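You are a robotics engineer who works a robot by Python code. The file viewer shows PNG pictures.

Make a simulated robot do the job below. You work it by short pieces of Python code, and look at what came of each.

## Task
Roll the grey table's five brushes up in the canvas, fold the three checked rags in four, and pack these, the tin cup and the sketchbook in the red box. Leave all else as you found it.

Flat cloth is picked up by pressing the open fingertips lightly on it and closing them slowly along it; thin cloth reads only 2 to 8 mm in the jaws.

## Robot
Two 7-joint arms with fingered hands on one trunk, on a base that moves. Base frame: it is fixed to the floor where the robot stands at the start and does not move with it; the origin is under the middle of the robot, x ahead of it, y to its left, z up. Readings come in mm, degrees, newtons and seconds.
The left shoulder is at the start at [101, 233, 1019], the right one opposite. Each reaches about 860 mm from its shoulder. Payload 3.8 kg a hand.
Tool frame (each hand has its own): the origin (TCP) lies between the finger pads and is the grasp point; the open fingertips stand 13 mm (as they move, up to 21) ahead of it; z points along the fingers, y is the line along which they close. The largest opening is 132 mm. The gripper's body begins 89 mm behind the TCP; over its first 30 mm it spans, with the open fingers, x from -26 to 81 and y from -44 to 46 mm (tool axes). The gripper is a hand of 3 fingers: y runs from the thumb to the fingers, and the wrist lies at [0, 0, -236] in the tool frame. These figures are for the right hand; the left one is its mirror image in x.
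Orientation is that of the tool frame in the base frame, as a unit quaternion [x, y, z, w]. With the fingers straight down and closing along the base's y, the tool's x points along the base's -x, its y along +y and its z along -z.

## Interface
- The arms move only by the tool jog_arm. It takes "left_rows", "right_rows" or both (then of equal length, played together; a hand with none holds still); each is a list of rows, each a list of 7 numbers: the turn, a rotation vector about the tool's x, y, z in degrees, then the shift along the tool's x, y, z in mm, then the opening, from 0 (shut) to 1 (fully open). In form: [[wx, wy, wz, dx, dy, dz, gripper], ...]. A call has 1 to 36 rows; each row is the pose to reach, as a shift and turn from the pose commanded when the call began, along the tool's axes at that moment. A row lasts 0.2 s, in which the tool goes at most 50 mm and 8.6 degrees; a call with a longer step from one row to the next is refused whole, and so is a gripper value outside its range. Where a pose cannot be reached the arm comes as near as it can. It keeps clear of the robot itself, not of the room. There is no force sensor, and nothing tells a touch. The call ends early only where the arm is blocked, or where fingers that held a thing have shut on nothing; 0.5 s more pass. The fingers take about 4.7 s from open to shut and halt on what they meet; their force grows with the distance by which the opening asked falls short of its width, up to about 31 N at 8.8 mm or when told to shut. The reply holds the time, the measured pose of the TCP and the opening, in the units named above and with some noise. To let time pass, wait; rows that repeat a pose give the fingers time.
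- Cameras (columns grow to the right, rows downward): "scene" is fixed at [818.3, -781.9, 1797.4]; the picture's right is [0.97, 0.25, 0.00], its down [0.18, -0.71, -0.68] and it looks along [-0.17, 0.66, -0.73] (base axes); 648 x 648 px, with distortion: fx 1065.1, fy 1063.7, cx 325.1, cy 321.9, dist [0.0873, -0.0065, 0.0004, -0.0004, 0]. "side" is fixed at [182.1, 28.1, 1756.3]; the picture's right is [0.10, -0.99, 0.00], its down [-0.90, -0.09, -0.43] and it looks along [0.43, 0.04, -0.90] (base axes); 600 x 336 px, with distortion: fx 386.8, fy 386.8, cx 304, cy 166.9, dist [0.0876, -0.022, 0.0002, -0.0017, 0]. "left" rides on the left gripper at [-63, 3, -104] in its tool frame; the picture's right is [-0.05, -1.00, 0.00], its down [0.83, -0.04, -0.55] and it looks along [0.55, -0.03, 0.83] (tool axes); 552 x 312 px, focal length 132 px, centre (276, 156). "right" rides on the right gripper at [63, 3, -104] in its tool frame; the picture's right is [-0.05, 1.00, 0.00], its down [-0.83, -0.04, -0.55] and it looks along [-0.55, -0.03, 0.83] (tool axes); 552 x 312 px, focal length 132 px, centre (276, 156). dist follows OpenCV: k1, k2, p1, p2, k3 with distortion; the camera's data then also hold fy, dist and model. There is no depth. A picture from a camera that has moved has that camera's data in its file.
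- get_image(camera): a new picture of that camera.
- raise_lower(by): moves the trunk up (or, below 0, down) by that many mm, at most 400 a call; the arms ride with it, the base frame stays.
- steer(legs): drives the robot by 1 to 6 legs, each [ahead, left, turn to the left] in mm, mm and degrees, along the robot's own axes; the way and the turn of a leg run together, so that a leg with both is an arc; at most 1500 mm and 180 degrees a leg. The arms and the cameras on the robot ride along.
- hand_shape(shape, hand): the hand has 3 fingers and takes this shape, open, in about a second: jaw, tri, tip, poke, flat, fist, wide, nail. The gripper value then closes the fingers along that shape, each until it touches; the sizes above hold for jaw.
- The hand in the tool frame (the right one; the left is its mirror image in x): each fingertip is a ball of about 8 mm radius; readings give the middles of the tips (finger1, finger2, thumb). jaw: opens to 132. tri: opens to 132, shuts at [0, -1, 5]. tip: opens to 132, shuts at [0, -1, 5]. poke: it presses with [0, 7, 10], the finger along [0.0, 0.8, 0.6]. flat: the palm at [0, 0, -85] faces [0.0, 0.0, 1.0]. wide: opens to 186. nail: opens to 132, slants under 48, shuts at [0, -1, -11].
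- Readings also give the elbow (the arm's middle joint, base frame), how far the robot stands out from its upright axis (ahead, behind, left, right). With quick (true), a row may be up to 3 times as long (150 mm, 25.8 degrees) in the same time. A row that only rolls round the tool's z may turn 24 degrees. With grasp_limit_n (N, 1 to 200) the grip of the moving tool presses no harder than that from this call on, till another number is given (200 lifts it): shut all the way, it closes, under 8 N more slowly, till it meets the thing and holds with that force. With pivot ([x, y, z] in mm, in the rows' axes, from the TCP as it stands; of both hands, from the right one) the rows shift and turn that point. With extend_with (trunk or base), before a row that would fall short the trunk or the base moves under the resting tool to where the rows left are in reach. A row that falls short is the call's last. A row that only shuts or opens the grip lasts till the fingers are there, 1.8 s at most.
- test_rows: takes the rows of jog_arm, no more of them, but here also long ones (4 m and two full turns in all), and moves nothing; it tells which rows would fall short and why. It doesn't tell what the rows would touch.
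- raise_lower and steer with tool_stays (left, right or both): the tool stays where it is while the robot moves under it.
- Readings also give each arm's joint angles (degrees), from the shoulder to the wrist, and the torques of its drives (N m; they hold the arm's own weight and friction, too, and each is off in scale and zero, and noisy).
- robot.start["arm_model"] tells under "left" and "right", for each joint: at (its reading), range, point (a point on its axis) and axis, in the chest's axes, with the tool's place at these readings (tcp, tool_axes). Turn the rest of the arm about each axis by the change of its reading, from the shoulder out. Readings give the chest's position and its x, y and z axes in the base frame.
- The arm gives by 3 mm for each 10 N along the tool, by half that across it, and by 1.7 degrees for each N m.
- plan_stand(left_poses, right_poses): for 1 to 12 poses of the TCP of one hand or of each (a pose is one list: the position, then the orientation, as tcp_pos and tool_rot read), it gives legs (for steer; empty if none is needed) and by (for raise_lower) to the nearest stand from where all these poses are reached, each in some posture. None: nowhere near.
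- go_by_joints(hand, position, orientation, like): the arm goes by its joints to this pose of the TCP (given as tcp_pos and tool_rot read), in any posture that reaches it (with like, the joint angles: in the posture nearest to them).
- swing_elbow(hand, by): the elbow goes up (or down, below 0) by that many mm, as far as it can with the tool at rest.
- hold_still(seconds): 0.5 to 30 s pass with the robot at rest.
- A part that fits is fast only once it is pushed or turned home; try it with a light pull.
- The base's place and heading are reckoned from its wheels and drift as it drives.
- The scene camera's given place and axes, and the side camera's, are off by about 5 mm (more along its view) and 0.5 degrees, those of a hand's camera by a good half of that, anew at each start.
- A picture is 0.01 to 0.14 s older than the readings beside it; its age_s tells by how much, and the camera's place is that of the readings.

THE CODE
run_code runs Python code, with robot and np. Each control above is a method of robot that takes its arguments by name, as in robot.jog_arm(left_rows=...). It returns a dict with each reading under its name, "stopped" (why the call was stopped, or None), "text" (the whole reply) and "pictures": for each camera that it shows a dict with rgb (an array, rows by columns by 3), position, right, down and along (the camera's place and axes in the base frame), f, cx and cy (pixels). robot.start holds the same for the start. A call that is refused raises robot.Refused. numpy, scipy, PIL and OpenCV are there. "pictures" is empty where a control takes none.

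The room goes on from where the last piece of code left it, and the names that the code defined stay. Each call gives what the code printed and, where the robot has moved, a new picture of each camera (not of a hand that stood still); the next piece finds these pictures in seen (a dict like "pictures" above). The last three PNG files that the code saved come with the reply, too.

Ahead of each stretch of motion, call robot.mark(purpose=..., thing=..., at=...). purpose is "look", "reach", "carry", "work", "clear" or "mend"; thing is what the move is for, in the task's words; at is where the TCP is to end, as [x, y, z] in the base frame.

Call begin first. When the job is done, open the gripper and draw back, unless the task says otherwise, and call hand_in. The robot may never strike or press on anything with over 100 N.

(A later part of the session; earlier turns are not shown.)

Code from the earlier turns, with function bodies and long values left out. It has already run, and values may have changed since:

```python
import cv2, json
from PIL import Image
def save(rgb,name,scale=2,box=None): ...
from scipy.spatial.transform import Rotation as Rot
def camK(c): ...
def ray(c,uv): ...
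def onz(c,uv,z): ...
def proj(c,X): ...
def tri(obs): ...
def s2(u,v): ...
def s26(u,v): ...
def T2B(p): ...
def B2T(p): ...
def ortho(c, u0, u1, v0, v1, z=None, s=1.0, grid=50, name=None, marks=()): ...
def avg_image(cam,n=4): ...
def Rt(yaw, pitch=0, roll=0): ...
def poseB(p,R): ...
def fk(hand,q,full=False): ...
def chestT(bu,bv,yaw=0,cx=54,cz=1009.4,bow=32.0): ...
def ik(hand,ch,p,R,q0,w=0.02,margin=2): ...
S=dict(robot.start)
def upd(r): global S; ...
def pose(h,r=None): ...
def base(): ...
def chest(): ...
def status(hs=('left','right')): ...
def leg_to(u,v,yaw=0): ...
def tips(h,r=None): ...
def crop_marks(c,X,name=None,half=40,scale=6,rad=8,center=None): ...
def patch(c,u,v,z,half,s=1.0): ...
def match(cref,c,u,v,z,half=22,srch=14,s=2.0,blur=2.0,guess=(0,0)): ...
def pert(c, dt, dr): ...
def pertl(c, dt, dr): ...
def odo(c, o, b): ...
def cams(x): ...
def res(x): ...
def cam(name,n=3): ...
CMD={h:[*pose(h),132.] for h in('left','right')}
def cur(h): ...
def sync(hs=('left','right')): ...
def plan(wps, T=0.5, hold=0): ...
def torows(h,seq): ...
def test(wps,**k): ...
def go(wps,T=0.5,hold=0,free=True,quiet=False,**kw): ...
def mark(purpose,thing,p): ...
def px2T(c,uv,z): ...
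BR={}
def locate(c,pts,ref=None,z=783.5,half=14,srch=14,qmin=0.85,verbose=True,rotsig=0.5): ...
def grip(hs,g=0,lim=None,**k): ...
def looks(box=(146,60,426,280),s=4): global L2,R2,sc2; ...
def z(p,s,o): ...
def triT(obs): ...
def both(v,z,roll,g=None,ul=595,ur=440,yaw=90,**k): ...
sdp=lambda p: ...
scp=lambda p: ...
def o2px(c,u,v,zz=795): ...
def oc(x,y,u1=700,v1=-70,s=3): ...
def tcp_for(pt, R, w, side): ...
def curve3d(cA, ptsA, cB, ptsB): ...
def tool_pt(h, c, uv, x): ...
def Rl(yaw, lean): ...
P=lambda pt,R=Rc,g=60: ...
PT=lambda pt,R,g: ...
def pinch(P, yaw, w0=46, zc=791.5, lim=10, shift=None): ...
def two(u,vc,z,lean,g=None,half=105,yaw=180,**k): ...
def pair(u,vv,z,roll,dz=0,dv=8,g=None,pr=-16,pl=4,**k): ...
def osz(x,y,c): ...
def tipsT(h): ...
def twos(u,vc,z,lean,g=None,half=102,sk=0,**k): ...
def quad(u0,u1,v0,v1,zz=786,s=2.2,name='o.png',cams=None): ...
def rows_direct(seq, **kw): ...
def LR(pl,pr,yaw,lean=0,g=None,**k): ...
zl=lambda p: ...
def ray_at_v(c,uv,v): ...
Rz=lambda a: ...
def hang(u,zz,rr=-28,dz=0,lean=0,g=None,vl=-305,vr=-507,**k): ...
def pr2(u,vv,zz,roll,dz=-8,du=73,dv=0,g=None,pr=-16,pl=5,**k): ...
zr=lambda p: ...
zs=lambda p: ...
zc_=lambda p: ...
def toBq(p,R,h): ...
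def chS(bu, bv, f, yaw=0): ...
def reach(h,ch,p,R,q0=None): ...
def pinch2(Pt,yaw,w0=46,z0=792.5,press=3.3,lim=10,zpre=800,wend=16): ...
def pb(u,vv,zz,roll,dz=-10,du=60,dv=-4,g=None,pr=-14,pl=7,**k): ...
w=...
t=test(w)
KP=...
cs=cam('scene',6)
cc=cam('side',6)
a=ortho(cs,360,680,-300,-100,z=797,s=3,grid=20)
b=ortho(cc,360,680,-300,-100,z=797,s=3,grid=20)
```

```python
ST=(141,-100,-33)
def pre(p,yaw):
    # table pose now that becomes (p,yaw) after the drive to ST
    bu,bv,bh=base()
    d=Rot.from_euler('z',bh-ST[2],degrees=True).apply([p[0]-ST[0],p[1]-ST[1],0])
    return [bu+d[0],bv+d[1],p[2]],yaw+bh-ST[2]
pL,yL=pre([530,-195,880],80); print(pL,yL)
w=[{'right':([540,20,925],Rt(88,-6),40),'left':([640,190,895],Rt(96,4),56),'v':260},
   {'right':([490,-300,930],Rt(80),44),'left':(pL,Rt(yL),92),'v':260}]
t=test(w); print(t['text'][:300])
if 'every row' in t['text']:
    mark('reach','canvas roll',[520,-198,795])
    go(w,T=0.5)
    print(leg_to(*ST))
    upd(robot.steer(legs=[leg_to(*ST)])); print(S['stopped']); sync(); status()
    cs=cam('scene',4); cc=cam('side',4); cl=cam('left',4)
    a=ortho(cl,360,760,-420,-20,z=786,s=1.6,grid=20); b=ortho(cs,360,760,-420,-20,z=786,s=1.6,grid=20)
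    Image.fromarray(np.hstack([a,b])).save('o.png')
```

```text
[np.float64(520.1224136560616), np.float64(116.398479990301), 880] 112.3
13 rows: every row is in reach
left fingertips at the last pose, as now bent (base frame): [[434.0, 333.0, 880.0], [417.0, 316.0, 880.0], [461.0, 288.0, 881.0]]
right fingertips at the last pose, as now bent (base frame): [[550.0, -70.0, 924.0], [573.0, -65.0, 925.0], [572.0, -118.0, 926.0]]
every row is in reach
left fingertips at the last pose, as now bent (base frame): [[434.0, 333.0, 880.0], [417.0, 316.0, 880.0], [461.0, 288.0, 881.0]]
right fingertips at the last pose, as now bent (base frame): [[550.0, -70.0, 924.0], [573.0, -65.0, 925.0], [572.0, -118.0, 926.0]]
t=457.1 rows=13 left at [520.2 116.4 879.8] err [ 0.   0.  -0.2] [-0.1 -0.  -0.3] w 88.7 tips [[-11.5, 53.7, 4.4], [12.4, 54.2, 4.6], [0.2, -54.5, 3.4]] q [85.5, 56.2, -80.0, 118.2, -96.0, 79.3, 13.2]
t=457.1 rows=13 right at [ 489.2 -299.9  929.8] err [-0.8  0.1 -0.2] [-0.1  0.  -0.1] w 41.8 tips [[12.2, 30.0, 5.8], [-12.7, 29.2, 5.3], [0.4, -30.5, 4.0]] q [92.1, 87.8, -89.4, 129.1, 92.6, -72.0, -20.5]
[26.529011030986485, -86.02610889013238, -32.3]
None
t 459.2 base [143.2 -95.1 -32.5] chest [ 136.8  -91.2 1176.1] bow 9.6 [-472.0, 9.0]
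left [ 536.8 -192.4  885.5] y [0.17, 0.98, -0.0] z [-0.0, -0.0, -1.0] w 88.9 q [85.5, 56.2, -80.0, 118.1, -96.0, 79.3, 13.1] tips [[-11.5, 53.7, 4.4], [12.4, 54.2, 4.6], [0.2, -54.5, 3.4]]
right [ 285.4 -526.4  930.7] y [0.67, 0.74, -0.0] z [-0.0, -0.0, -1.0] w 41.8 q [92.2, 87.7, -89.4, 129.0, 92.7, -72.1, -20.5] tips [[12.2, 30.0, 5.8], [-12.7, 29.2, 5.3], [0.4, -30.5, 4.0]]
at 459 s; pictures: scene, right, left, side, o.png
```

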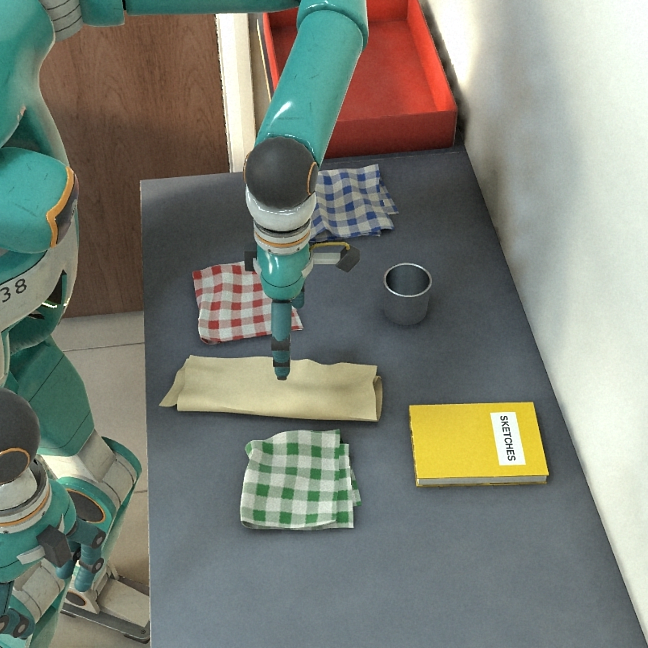

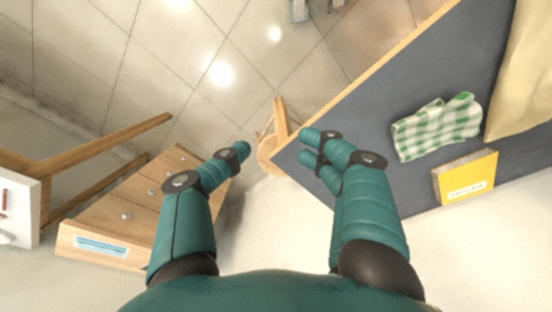

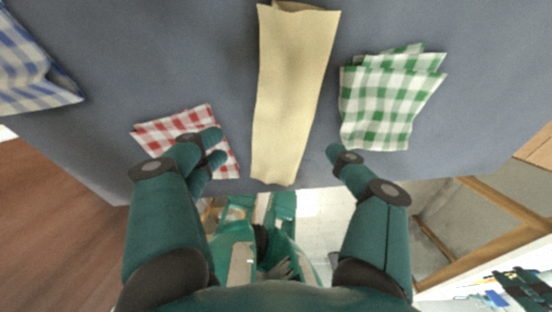

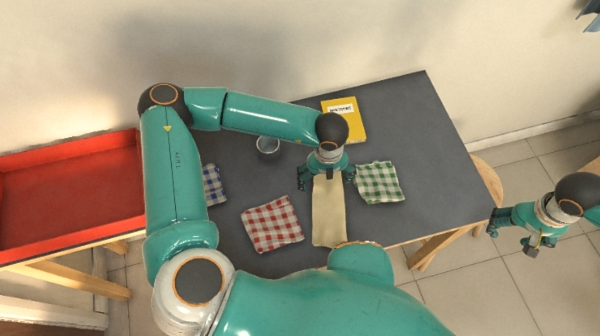

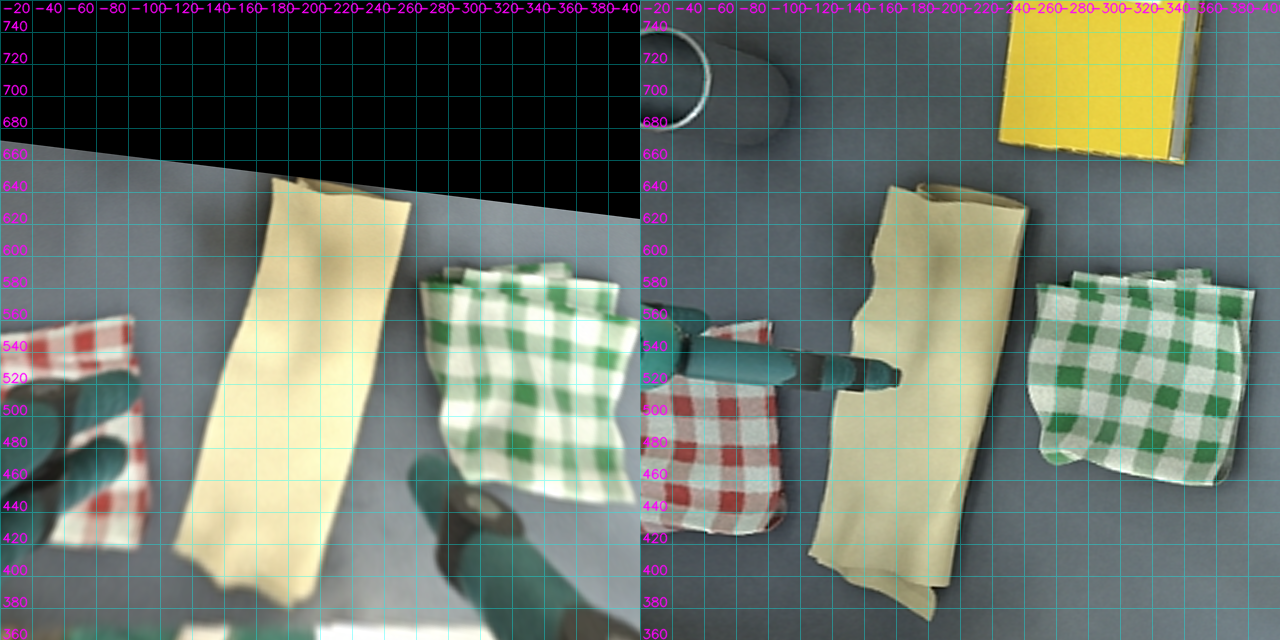

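```python
mark('reach','canvas roll',[518,-208,796])
w=[{'left':([519,-207,830],Rl(78,-1),82),'v':120},{'left':([518,-208,806],Rl(78,-1),82),'v':70}]
go(w,T=0.3)
cs=cam('scene',4); cc=cam('side',4); cl=cam('left',4)
save(cl['rgb'],'a.png',2.5); save(cs['rgb'],'b.png',4.5,(145,300,400,440))
print(tipsT('left'))
```

```text
t=460.9 rows=6 left at [ 518.  -209.   805.9] err [ 0.  -1.  -0.1] [-0.1  0.2  0.2] w 82.3 tips [[-12.3, 48.8, 5.5], [11.7, 49.1, 5.4], [-0.1, -49.0, 4.1]] q [79.7, 48.6, -84.6, 112.4, -104.7, 75.6, 13.3]
[[ 540.  -163.6  801.1]
 [ 516.6 -158.4  801.2]
 [ 508.1 -256.9  801.1]]
at 461 s; pictures: scene, left, side, a.png, b.png
```

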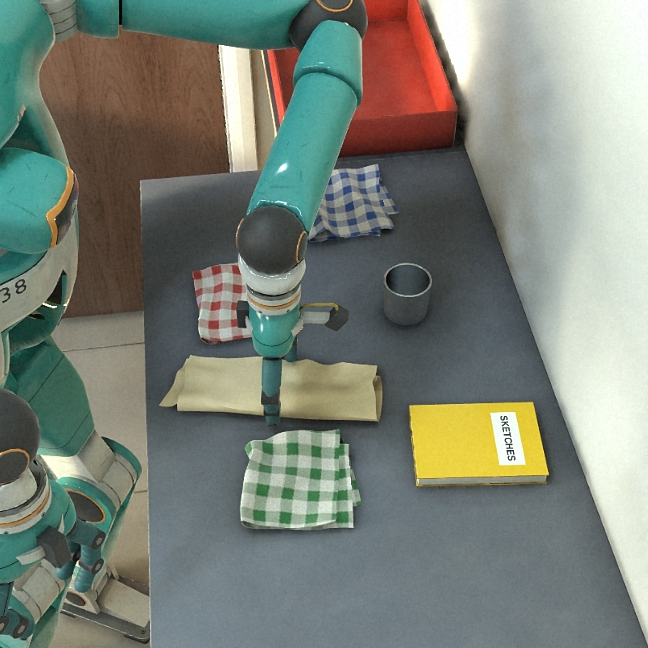

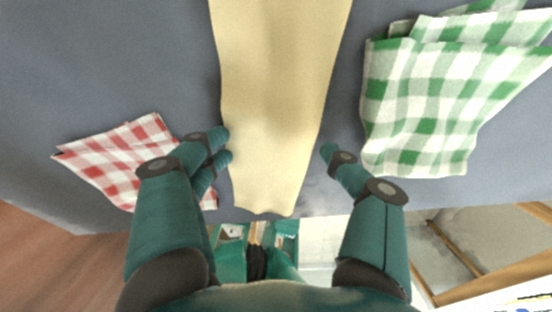

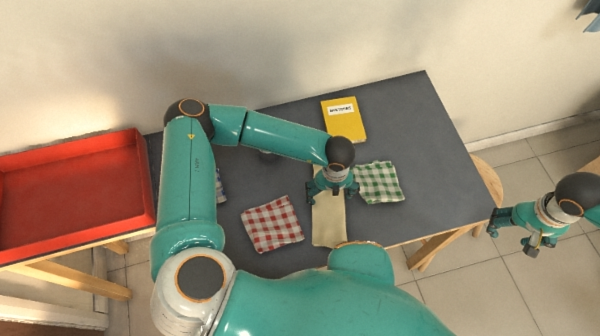

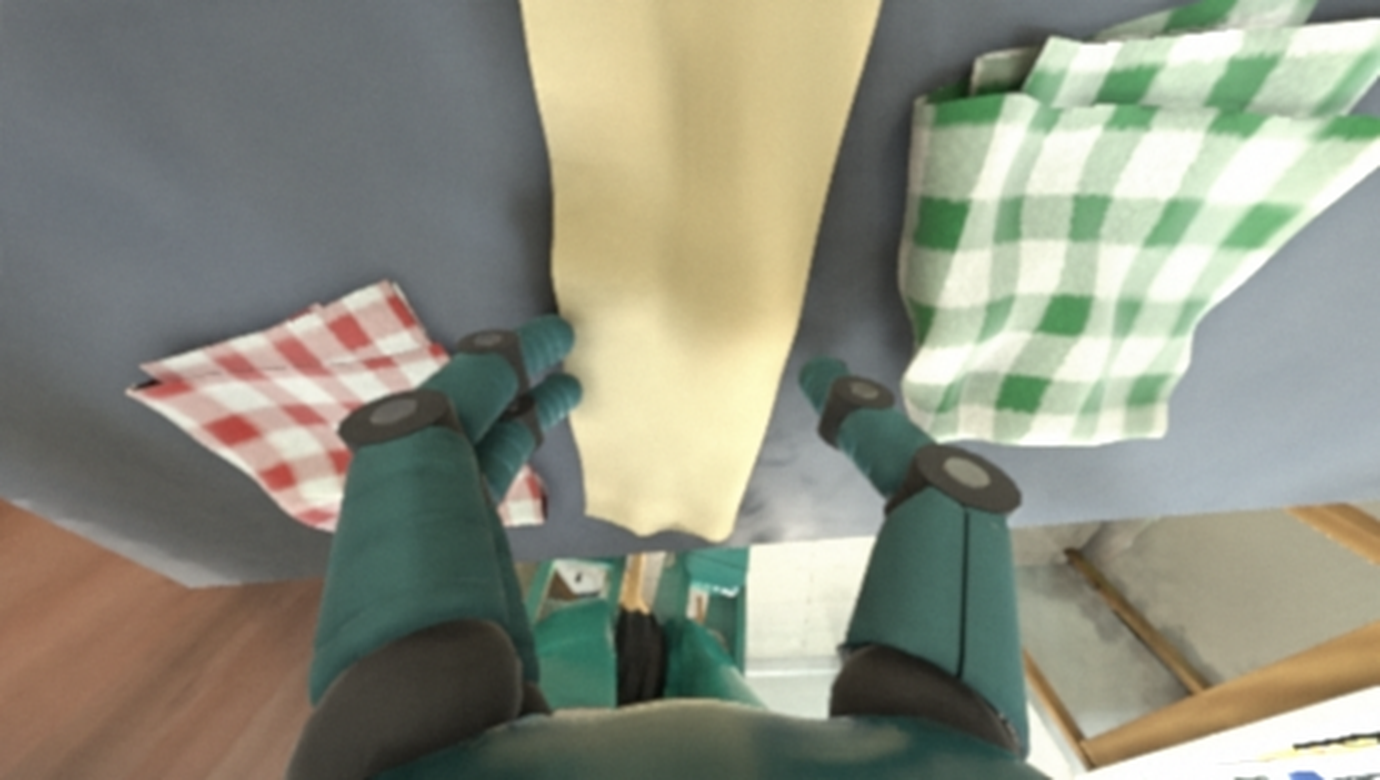

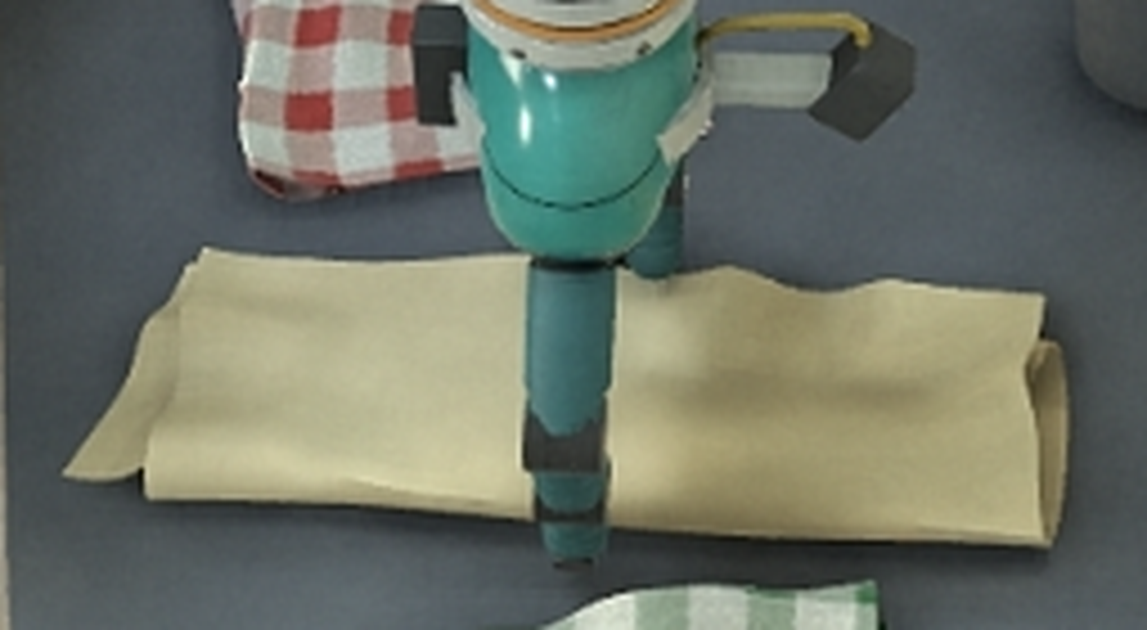

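```python
mark('reach','canvas roll',[518,-207,796])
go([{'left':([518,-208,796],Rl(78,-1),82),'v':40}],T=0.2,free=False)
go([{'left':([518,-206,796],Rl(78,-1),46),'gv':22}],T=0.0,free=False,grasp_limit_n=6)
cs=cam('scene',4); cc=cam('side',4); cl=cam('left',4)
save(cl['rgb'],'a.png',2.5); save(cs['rgb'],'b.png',4.5,(145,300,400,440))
print(tipsT('left'))
```

```text
t=461.6 rows=2 left at [ 517.9 -208.2  796. ] err [-0.1 -0.2  0. ] [-0.1  0.2  0.2] w 82.3 tips [[-12.3, 48.8, 5.5], [11.7, 49.1, 5.4], [-0.1, -49.0, 4.1]] q [78.7, 48.1, -85.2, 111.7, -105.9, 75.0, 13.2]
t=464.4 rows=8 left at [ 517.5 -206.8  796.1] err [-0.5 -0.8  0.1] [ 0.3  0.2 -0.2] w 41.4 tips [[-13.0, 27.3, 4.7], [11.6, 27.6, 5.2], [0.0, -27.8, 2.9]] q [78.9, 48.0, -85.3, 111.6, -105.6, 75.3, 12.8]
[[ 536.  -182.8  792. ]
 [ 512.  -177.3  791.6]
 [ 511.6 -233.9  792.6]]
at 464 s; pictures: scene, left, side, a.png, b.png
```

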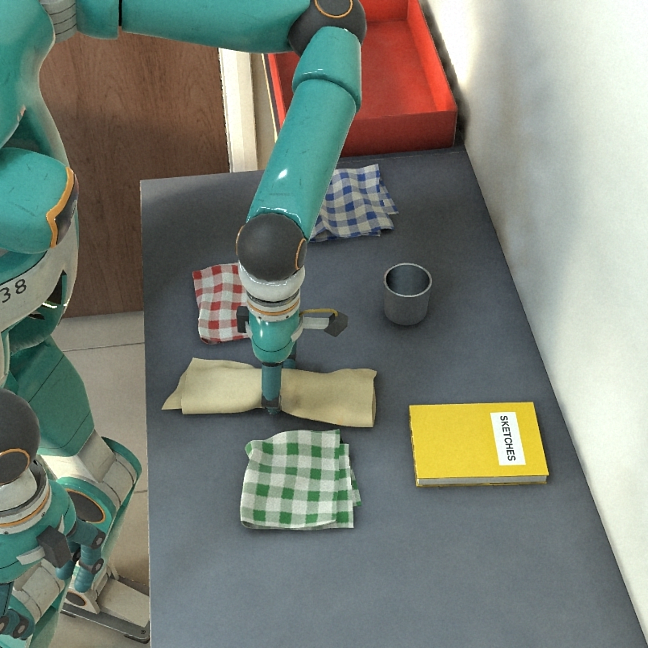

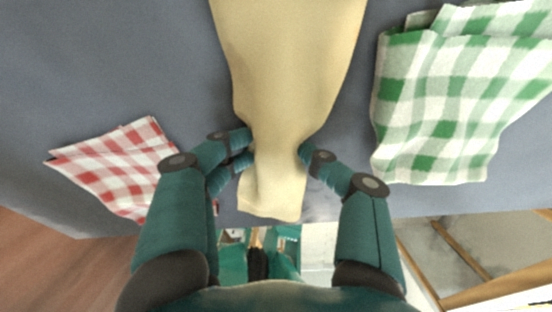

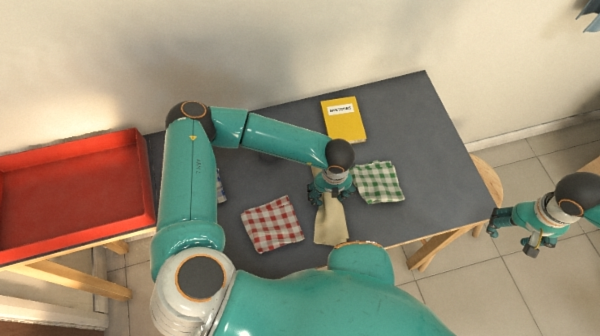

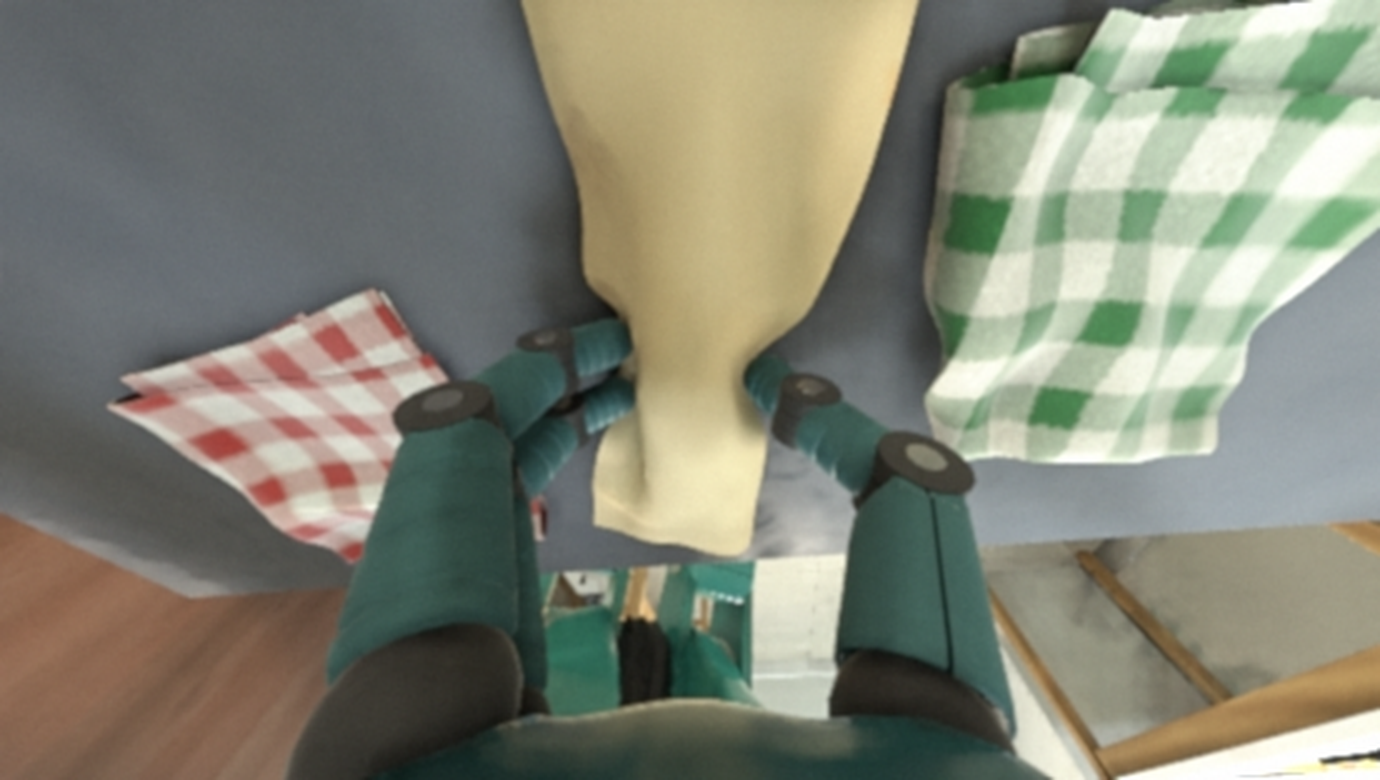

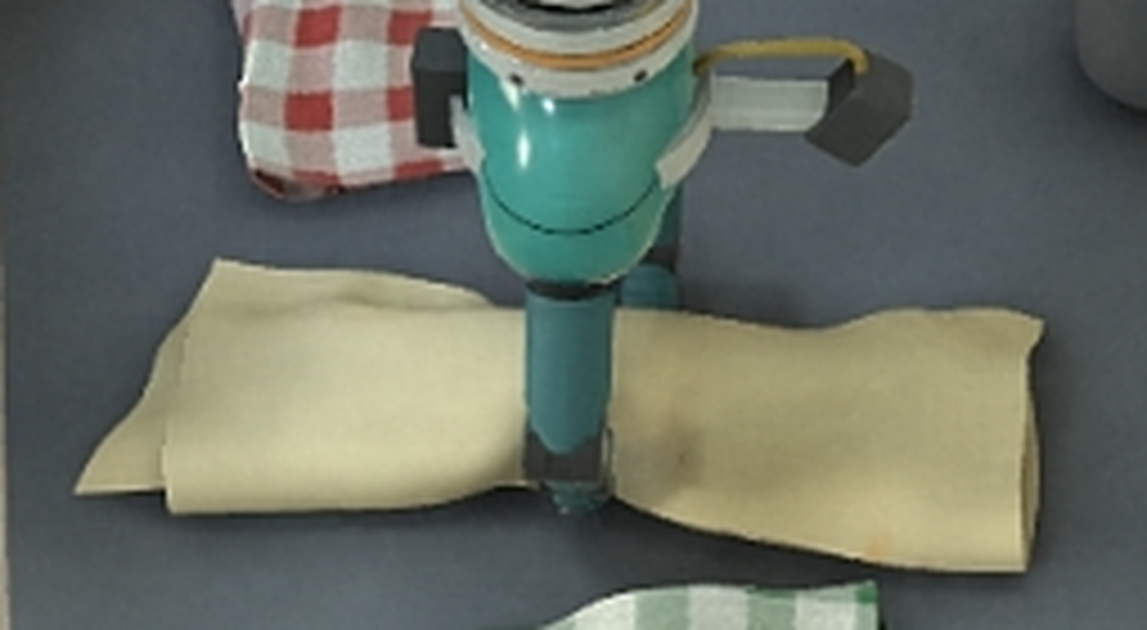

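```python
CMD['left'][2]=41.4
go([{'left':(None,None,14),'gv':22}],T=0.0,free=False,grasp_limit_n=4)
cs=cam('scene',4); cc=cam('side',4); cl=cam('left',4)
save(cl['rgb'],'a.png',2.5); save(cs['rgb'],'b.png',4.5,(145,300,400,440))
print(tipsT('left')); print(S['text'][:600])
```

```text
t=465.8 rows=6 left at [ 517.5 -206.8  796.5] err [-0.5 -0.8  0.5] [ 0.3  0.2 -0.2] w 37.2 tips [[-12.1, 26.3, 5.3], [12.6, 25.1, 4.9], [-0.1, -27.0, 3.9]] q [79.0, 48.0, -85.3, 111.7, -105.6, 75.4, 12.8]
[[ 534.9 -183.5  791.7]
 [ 510.5 -179.5  792.2]
 [ 511.8 -233.1  792. ]]
t: 465.8
left_tcp_pos: [561.7, 6.6, 801.8]
left_tool_rot: [-0.085, 0.996, 0.011, -0.003]
left_grip_width: 37.2
left_shape: jaw
left_fingertips: [[-12.1, 26.3, 5.3], [12.6, 25.1, 4.9], [-0.1, -27.0, 3.9]]
left_joint angles: [79.0, 48.0, -85.3, 111.7, -105.6, 75.4, 12.8]
left_joint torques: [13.9, 6.17, 6.89, 0.74, -0.32, -0.09, -0.09]
left_elbow: [550.9, 287.3, 1127.0]
right_tcp_pos: [461.8, -382.0, 930.5]
right_tool_rot: [0.175, 0.984, -0.002, 0.001]
right_grip_width: 41.8
right_shape: jaw
right_fingertips: [[12.2, 30.0, 5.8], [-12.7, 29.2, 5.3], [0.4, -30.5, 4.0]]
right_joint angles: [92.2, 8
at 466 s; pictures: scene, left, side, a.png, b.png
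```

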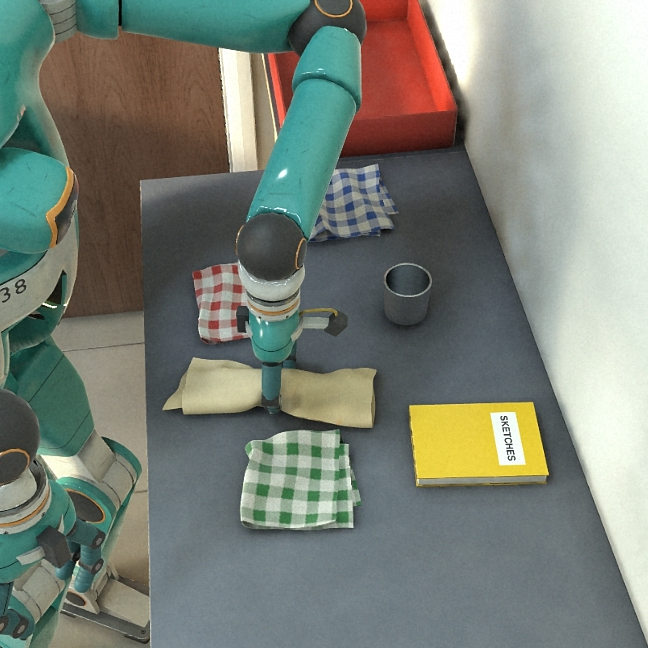

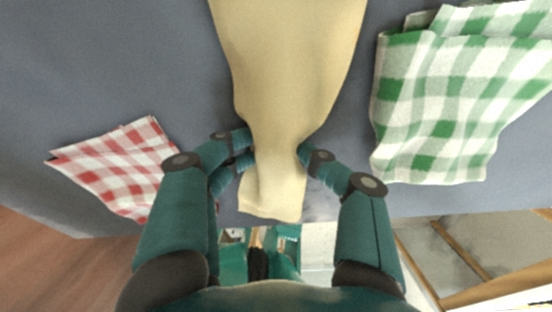

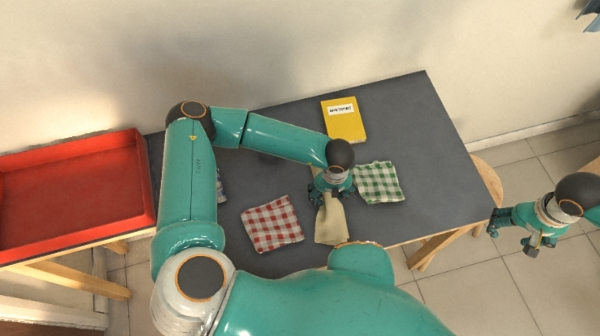

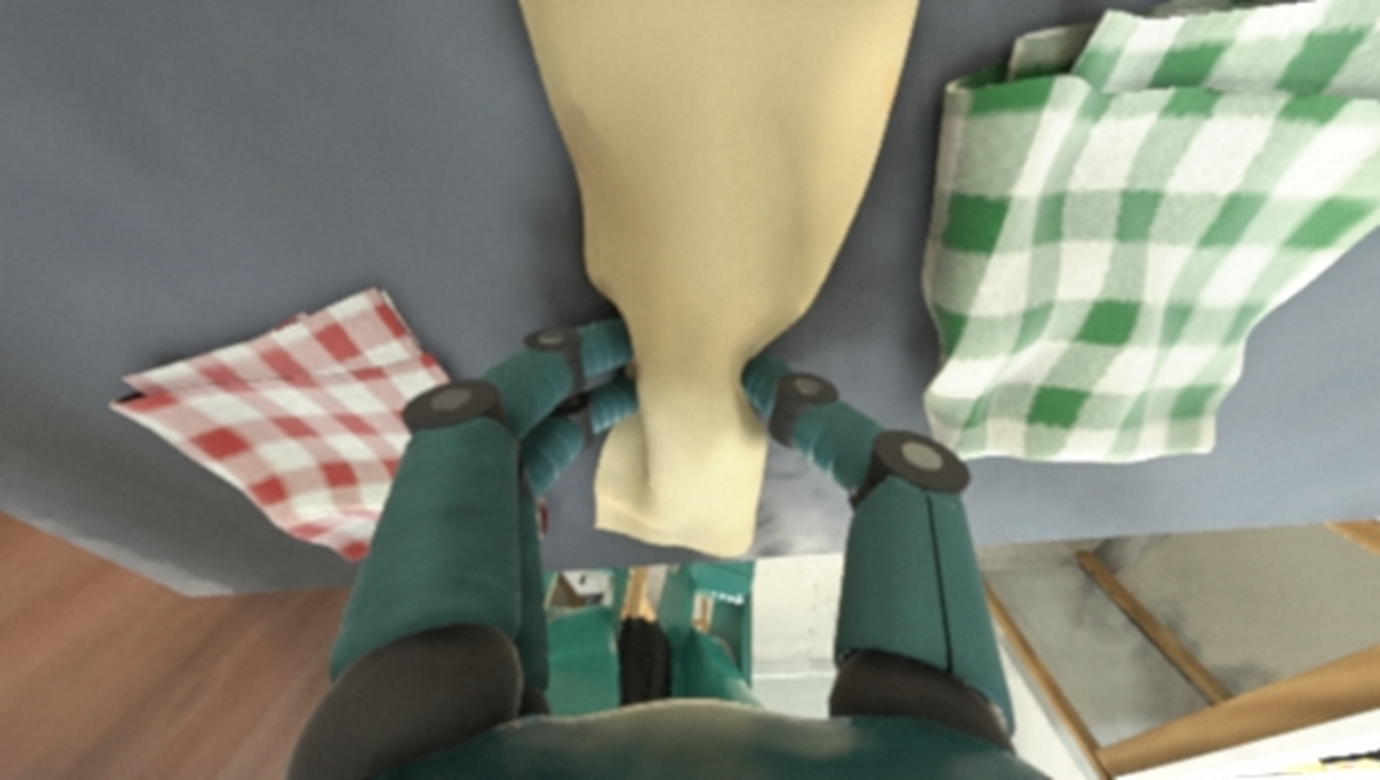

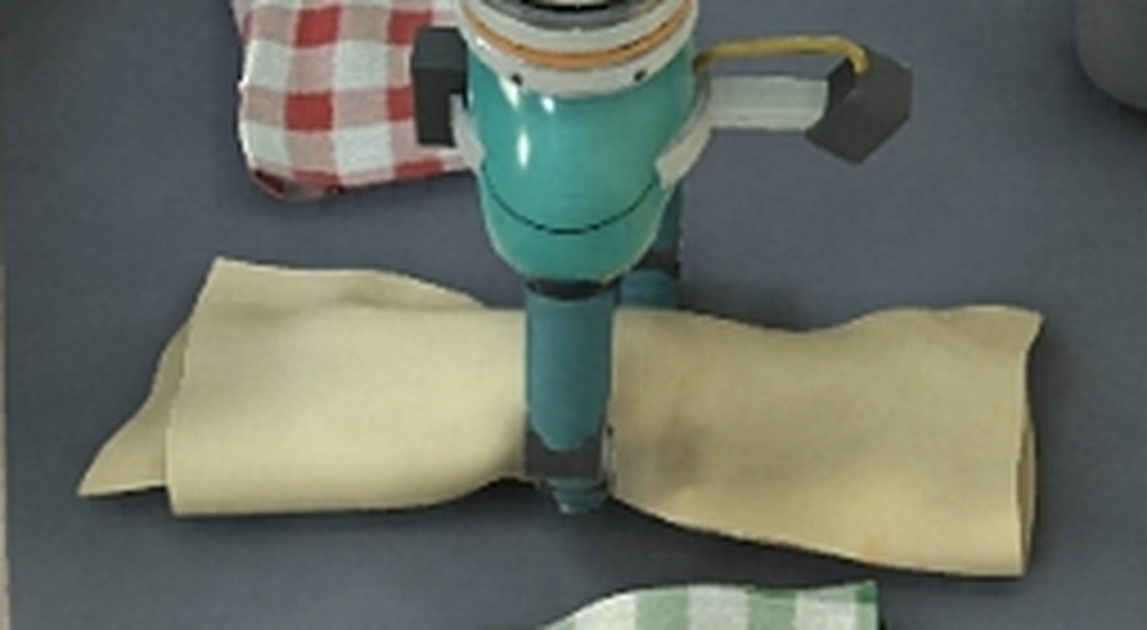

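```python
mark('carry','canvas roll',[768,468,802])
go([{'left':([519,-206,828],Rl(78,-1),None),'v':45}],T=0.3,grasp_limit_n=5)
cs=cam('scene',4); cc=cam('side',4); cl=cam('left',4)
save(cl['rgb'],'a.png',2.5); save(cs['rgb'],'b.png',4.5,(145,300,400,440))
```

```text
STOPPED: stopped in row 5 (left hand): the held thing left the tool; the commanded pose is now the measured one
t: 467.5
left_tcp_pos: [563.0, 7.3, 833.4]
left_tool_rot: [-0.085, 0.996, 0.011, -0.002]
left_grip_width: 17.3
left_shape: jaw
left_fingertips: [[-12.1, 16.1, 5.3], [11.5, 16.0, 4.7], [0.0, -15.9, 3.5]]
left_joint angles: [81.5, 50.0, -83.1, 114.1, -102.2, 77.8, 13.0]
left_joint torques: [14.34, 5.21, 7.48, 0.71, -0.1, 0.03, -0.05]
left_elbow: [552.0, 291.0, 1145.0]
right_tcp_pos: [461.9, -382.1, 930.5]
right_tool_rot: [0.175, 0.984, -0.002, 0.001]
right_grip_width: 41.8
right_shape: jaw
right_fingertips: [[12.2, 30.0, 5.8], [-12.7, 29.2, 5.3], [0.4, -30.5, 4.0]]
right_joint angles: [92.2, 87.7, -89.4, 129.0, 92.7, -72.1, -20.5]
right_joint torques: [9.53, 3.57, 5.83, -0.53, 0.05, 0.01, 0.02]
right_elbow: [254.9, -577.0, 1258.1]
left joints allow a turn about the tool's z of: [180.0, -160.0]
trunk travel left (down, up): [-472.0, 9.0]
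robot x, y, heading: [168.5, -34.7, -10.5]
stands out: [460.0, 280.0, 460.0, 590.0]
chest position: [161.4, -34.3, 1176.2]
chest axes: [[0.9688, -0.1829, -0.1675], [0.1855, 0.9826, 0.0], [0.1646, -0.0311, 0.9859]]
stopped in row 5 (left hand): the held thing left the tool; the commanded pose is now the measured one
t=467.5 rows=5 left at [ 518.9 -206.6  828.1] err [0. 0. 0.] [0. 0. 0.] w 17.3 tips [[-12.1, 16.1, 5.3], [11.5, 16.0, 4.7], [0.0, -15.9, 3.5]] q [81.5, 50.0, -83.1, 114.1, -102.2, 77.8, 13.0]
at 467 s; pictures: scene, left, side, a.png, b.png
```

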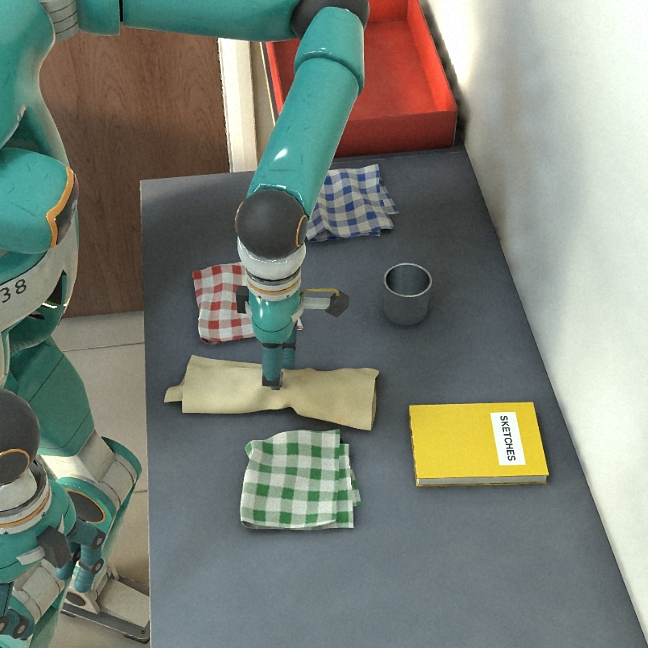

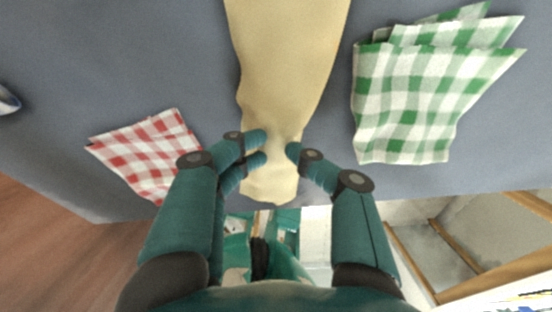

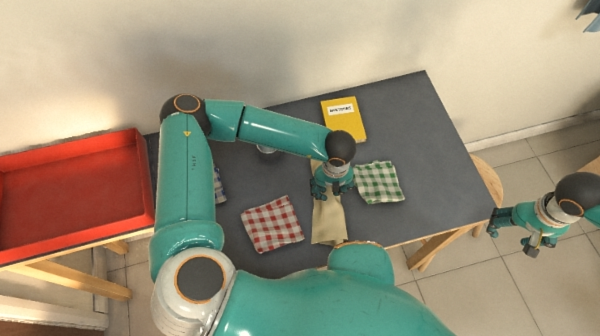

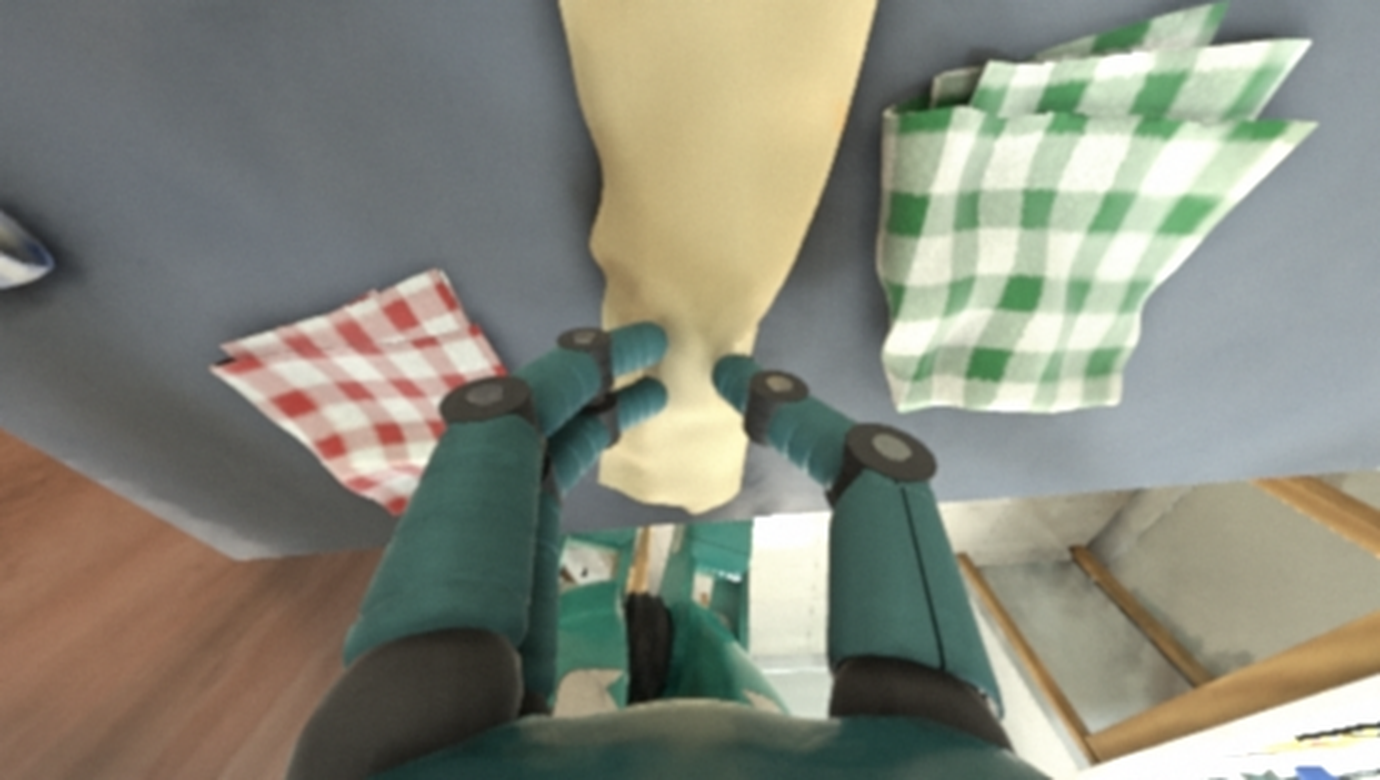

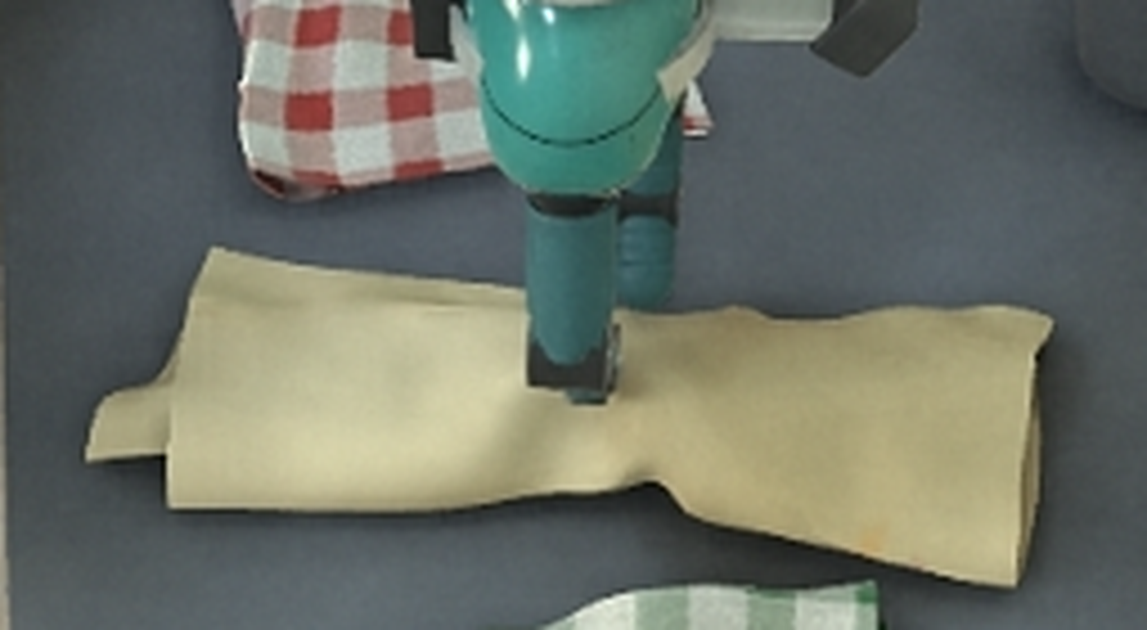

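```python
cs=cam('scene',6); cl=cam('left',6); cc=cam('side',6)
a=ortho(cl,360,680,-300,-100,z=792,s=2.4,grid=20); b=ortho(cs,360,680,-300,-100,z=792,s=2.4,grid=20); c=ortho(cc,360,680,-300,-100,z=792,s=2.4,grid=20)
Image.fromarray(np.hstack([a,b,c])).save('o.png')
im=cs['rgb'][340:440,150:395].astype(float); im=cv2.resize(im,None,fx=5,fy=5,interpolation=cv2.INTER_CUBIC)
g=im.mean(2,keepdims=True); ch_=im/g; m=np.median(ch_[200:300,200:400].reshape(-1,3),0)
Image.fromarray(np.clip(150+(ch_-m)*1500,0,255).astype(np.uint8)).save('a.png')
```

```text
at 467 s; pictures: o.png, a.png
```

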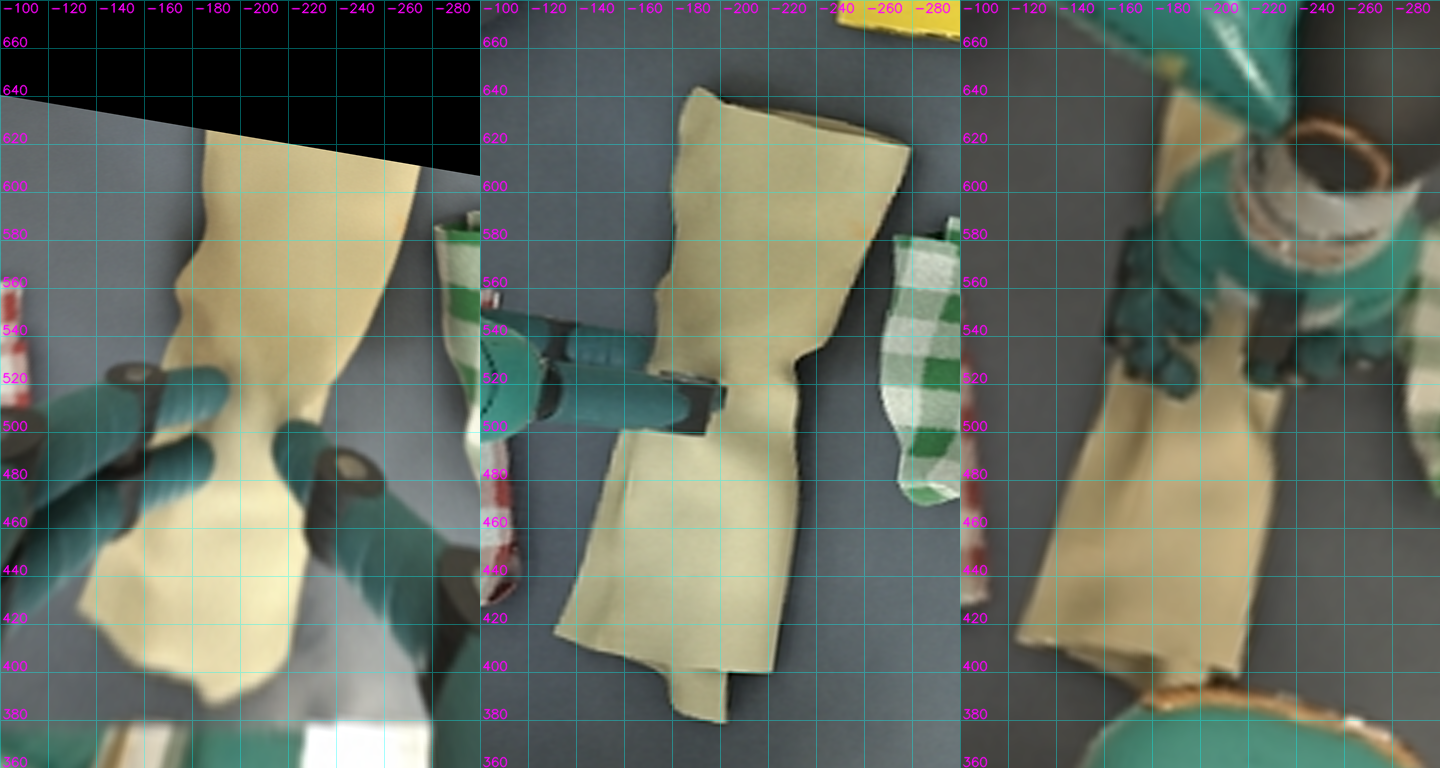

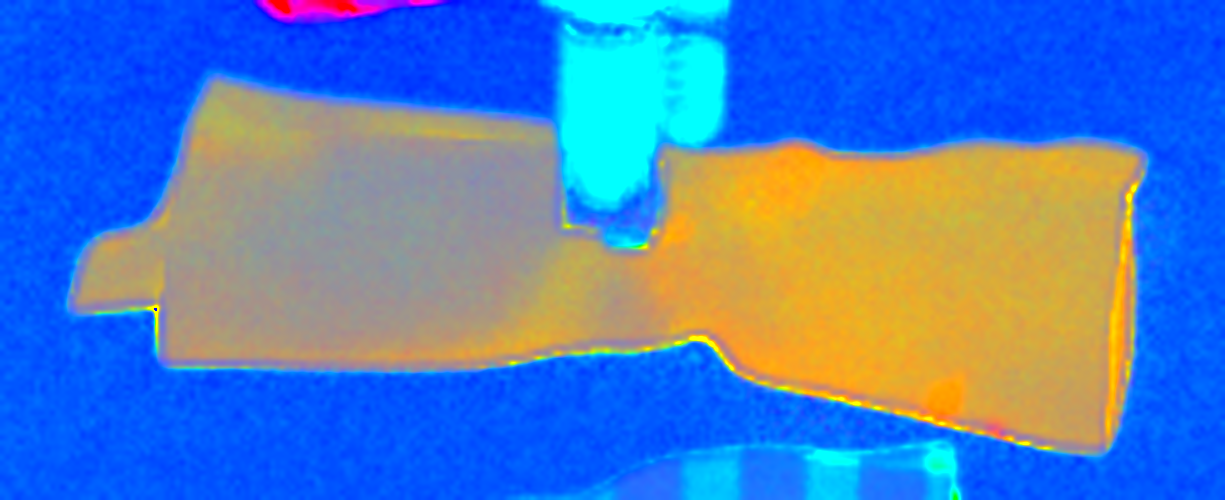

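```python
mark('mend','canvas roll',[518,-205,795])
CMD['left'][2]=17.3
go([{'left':([518,-205,826],Rl(78,-1),58)},{'left':([518,-205,806],Rl(78,-1),63),'v':60},{'left':([518,-205,794],Rl(78,-1),63),'v':40}],T=0.2,free=False,grasp_limit_n=10)
cl=cam('left',3); save(cl['rgb'],'a.png',2.5)
print(tipsT('left'))
```

```text
t=471.3 rows=12 left at [ 518.2 -205.2  794. ] err [ 0.2 -0.2  0. ] [-0.   0.2  0.2] w 61.9 tips [[-12.8, 38.8, 5.9], [12.8, 38.5, 4.6], [0.2, -40.9, 3.5]] q [78.1, 48.4, -84.9, 112.0, -106.4, 75.1, 13.1]
[[ 538.7 -169.7  788.7]
 [ 513.6 -164.8  790.1]
 [ 509.7 -245.1  789.8]]
at 471 s; pictures: scene, left, side, a.png
```

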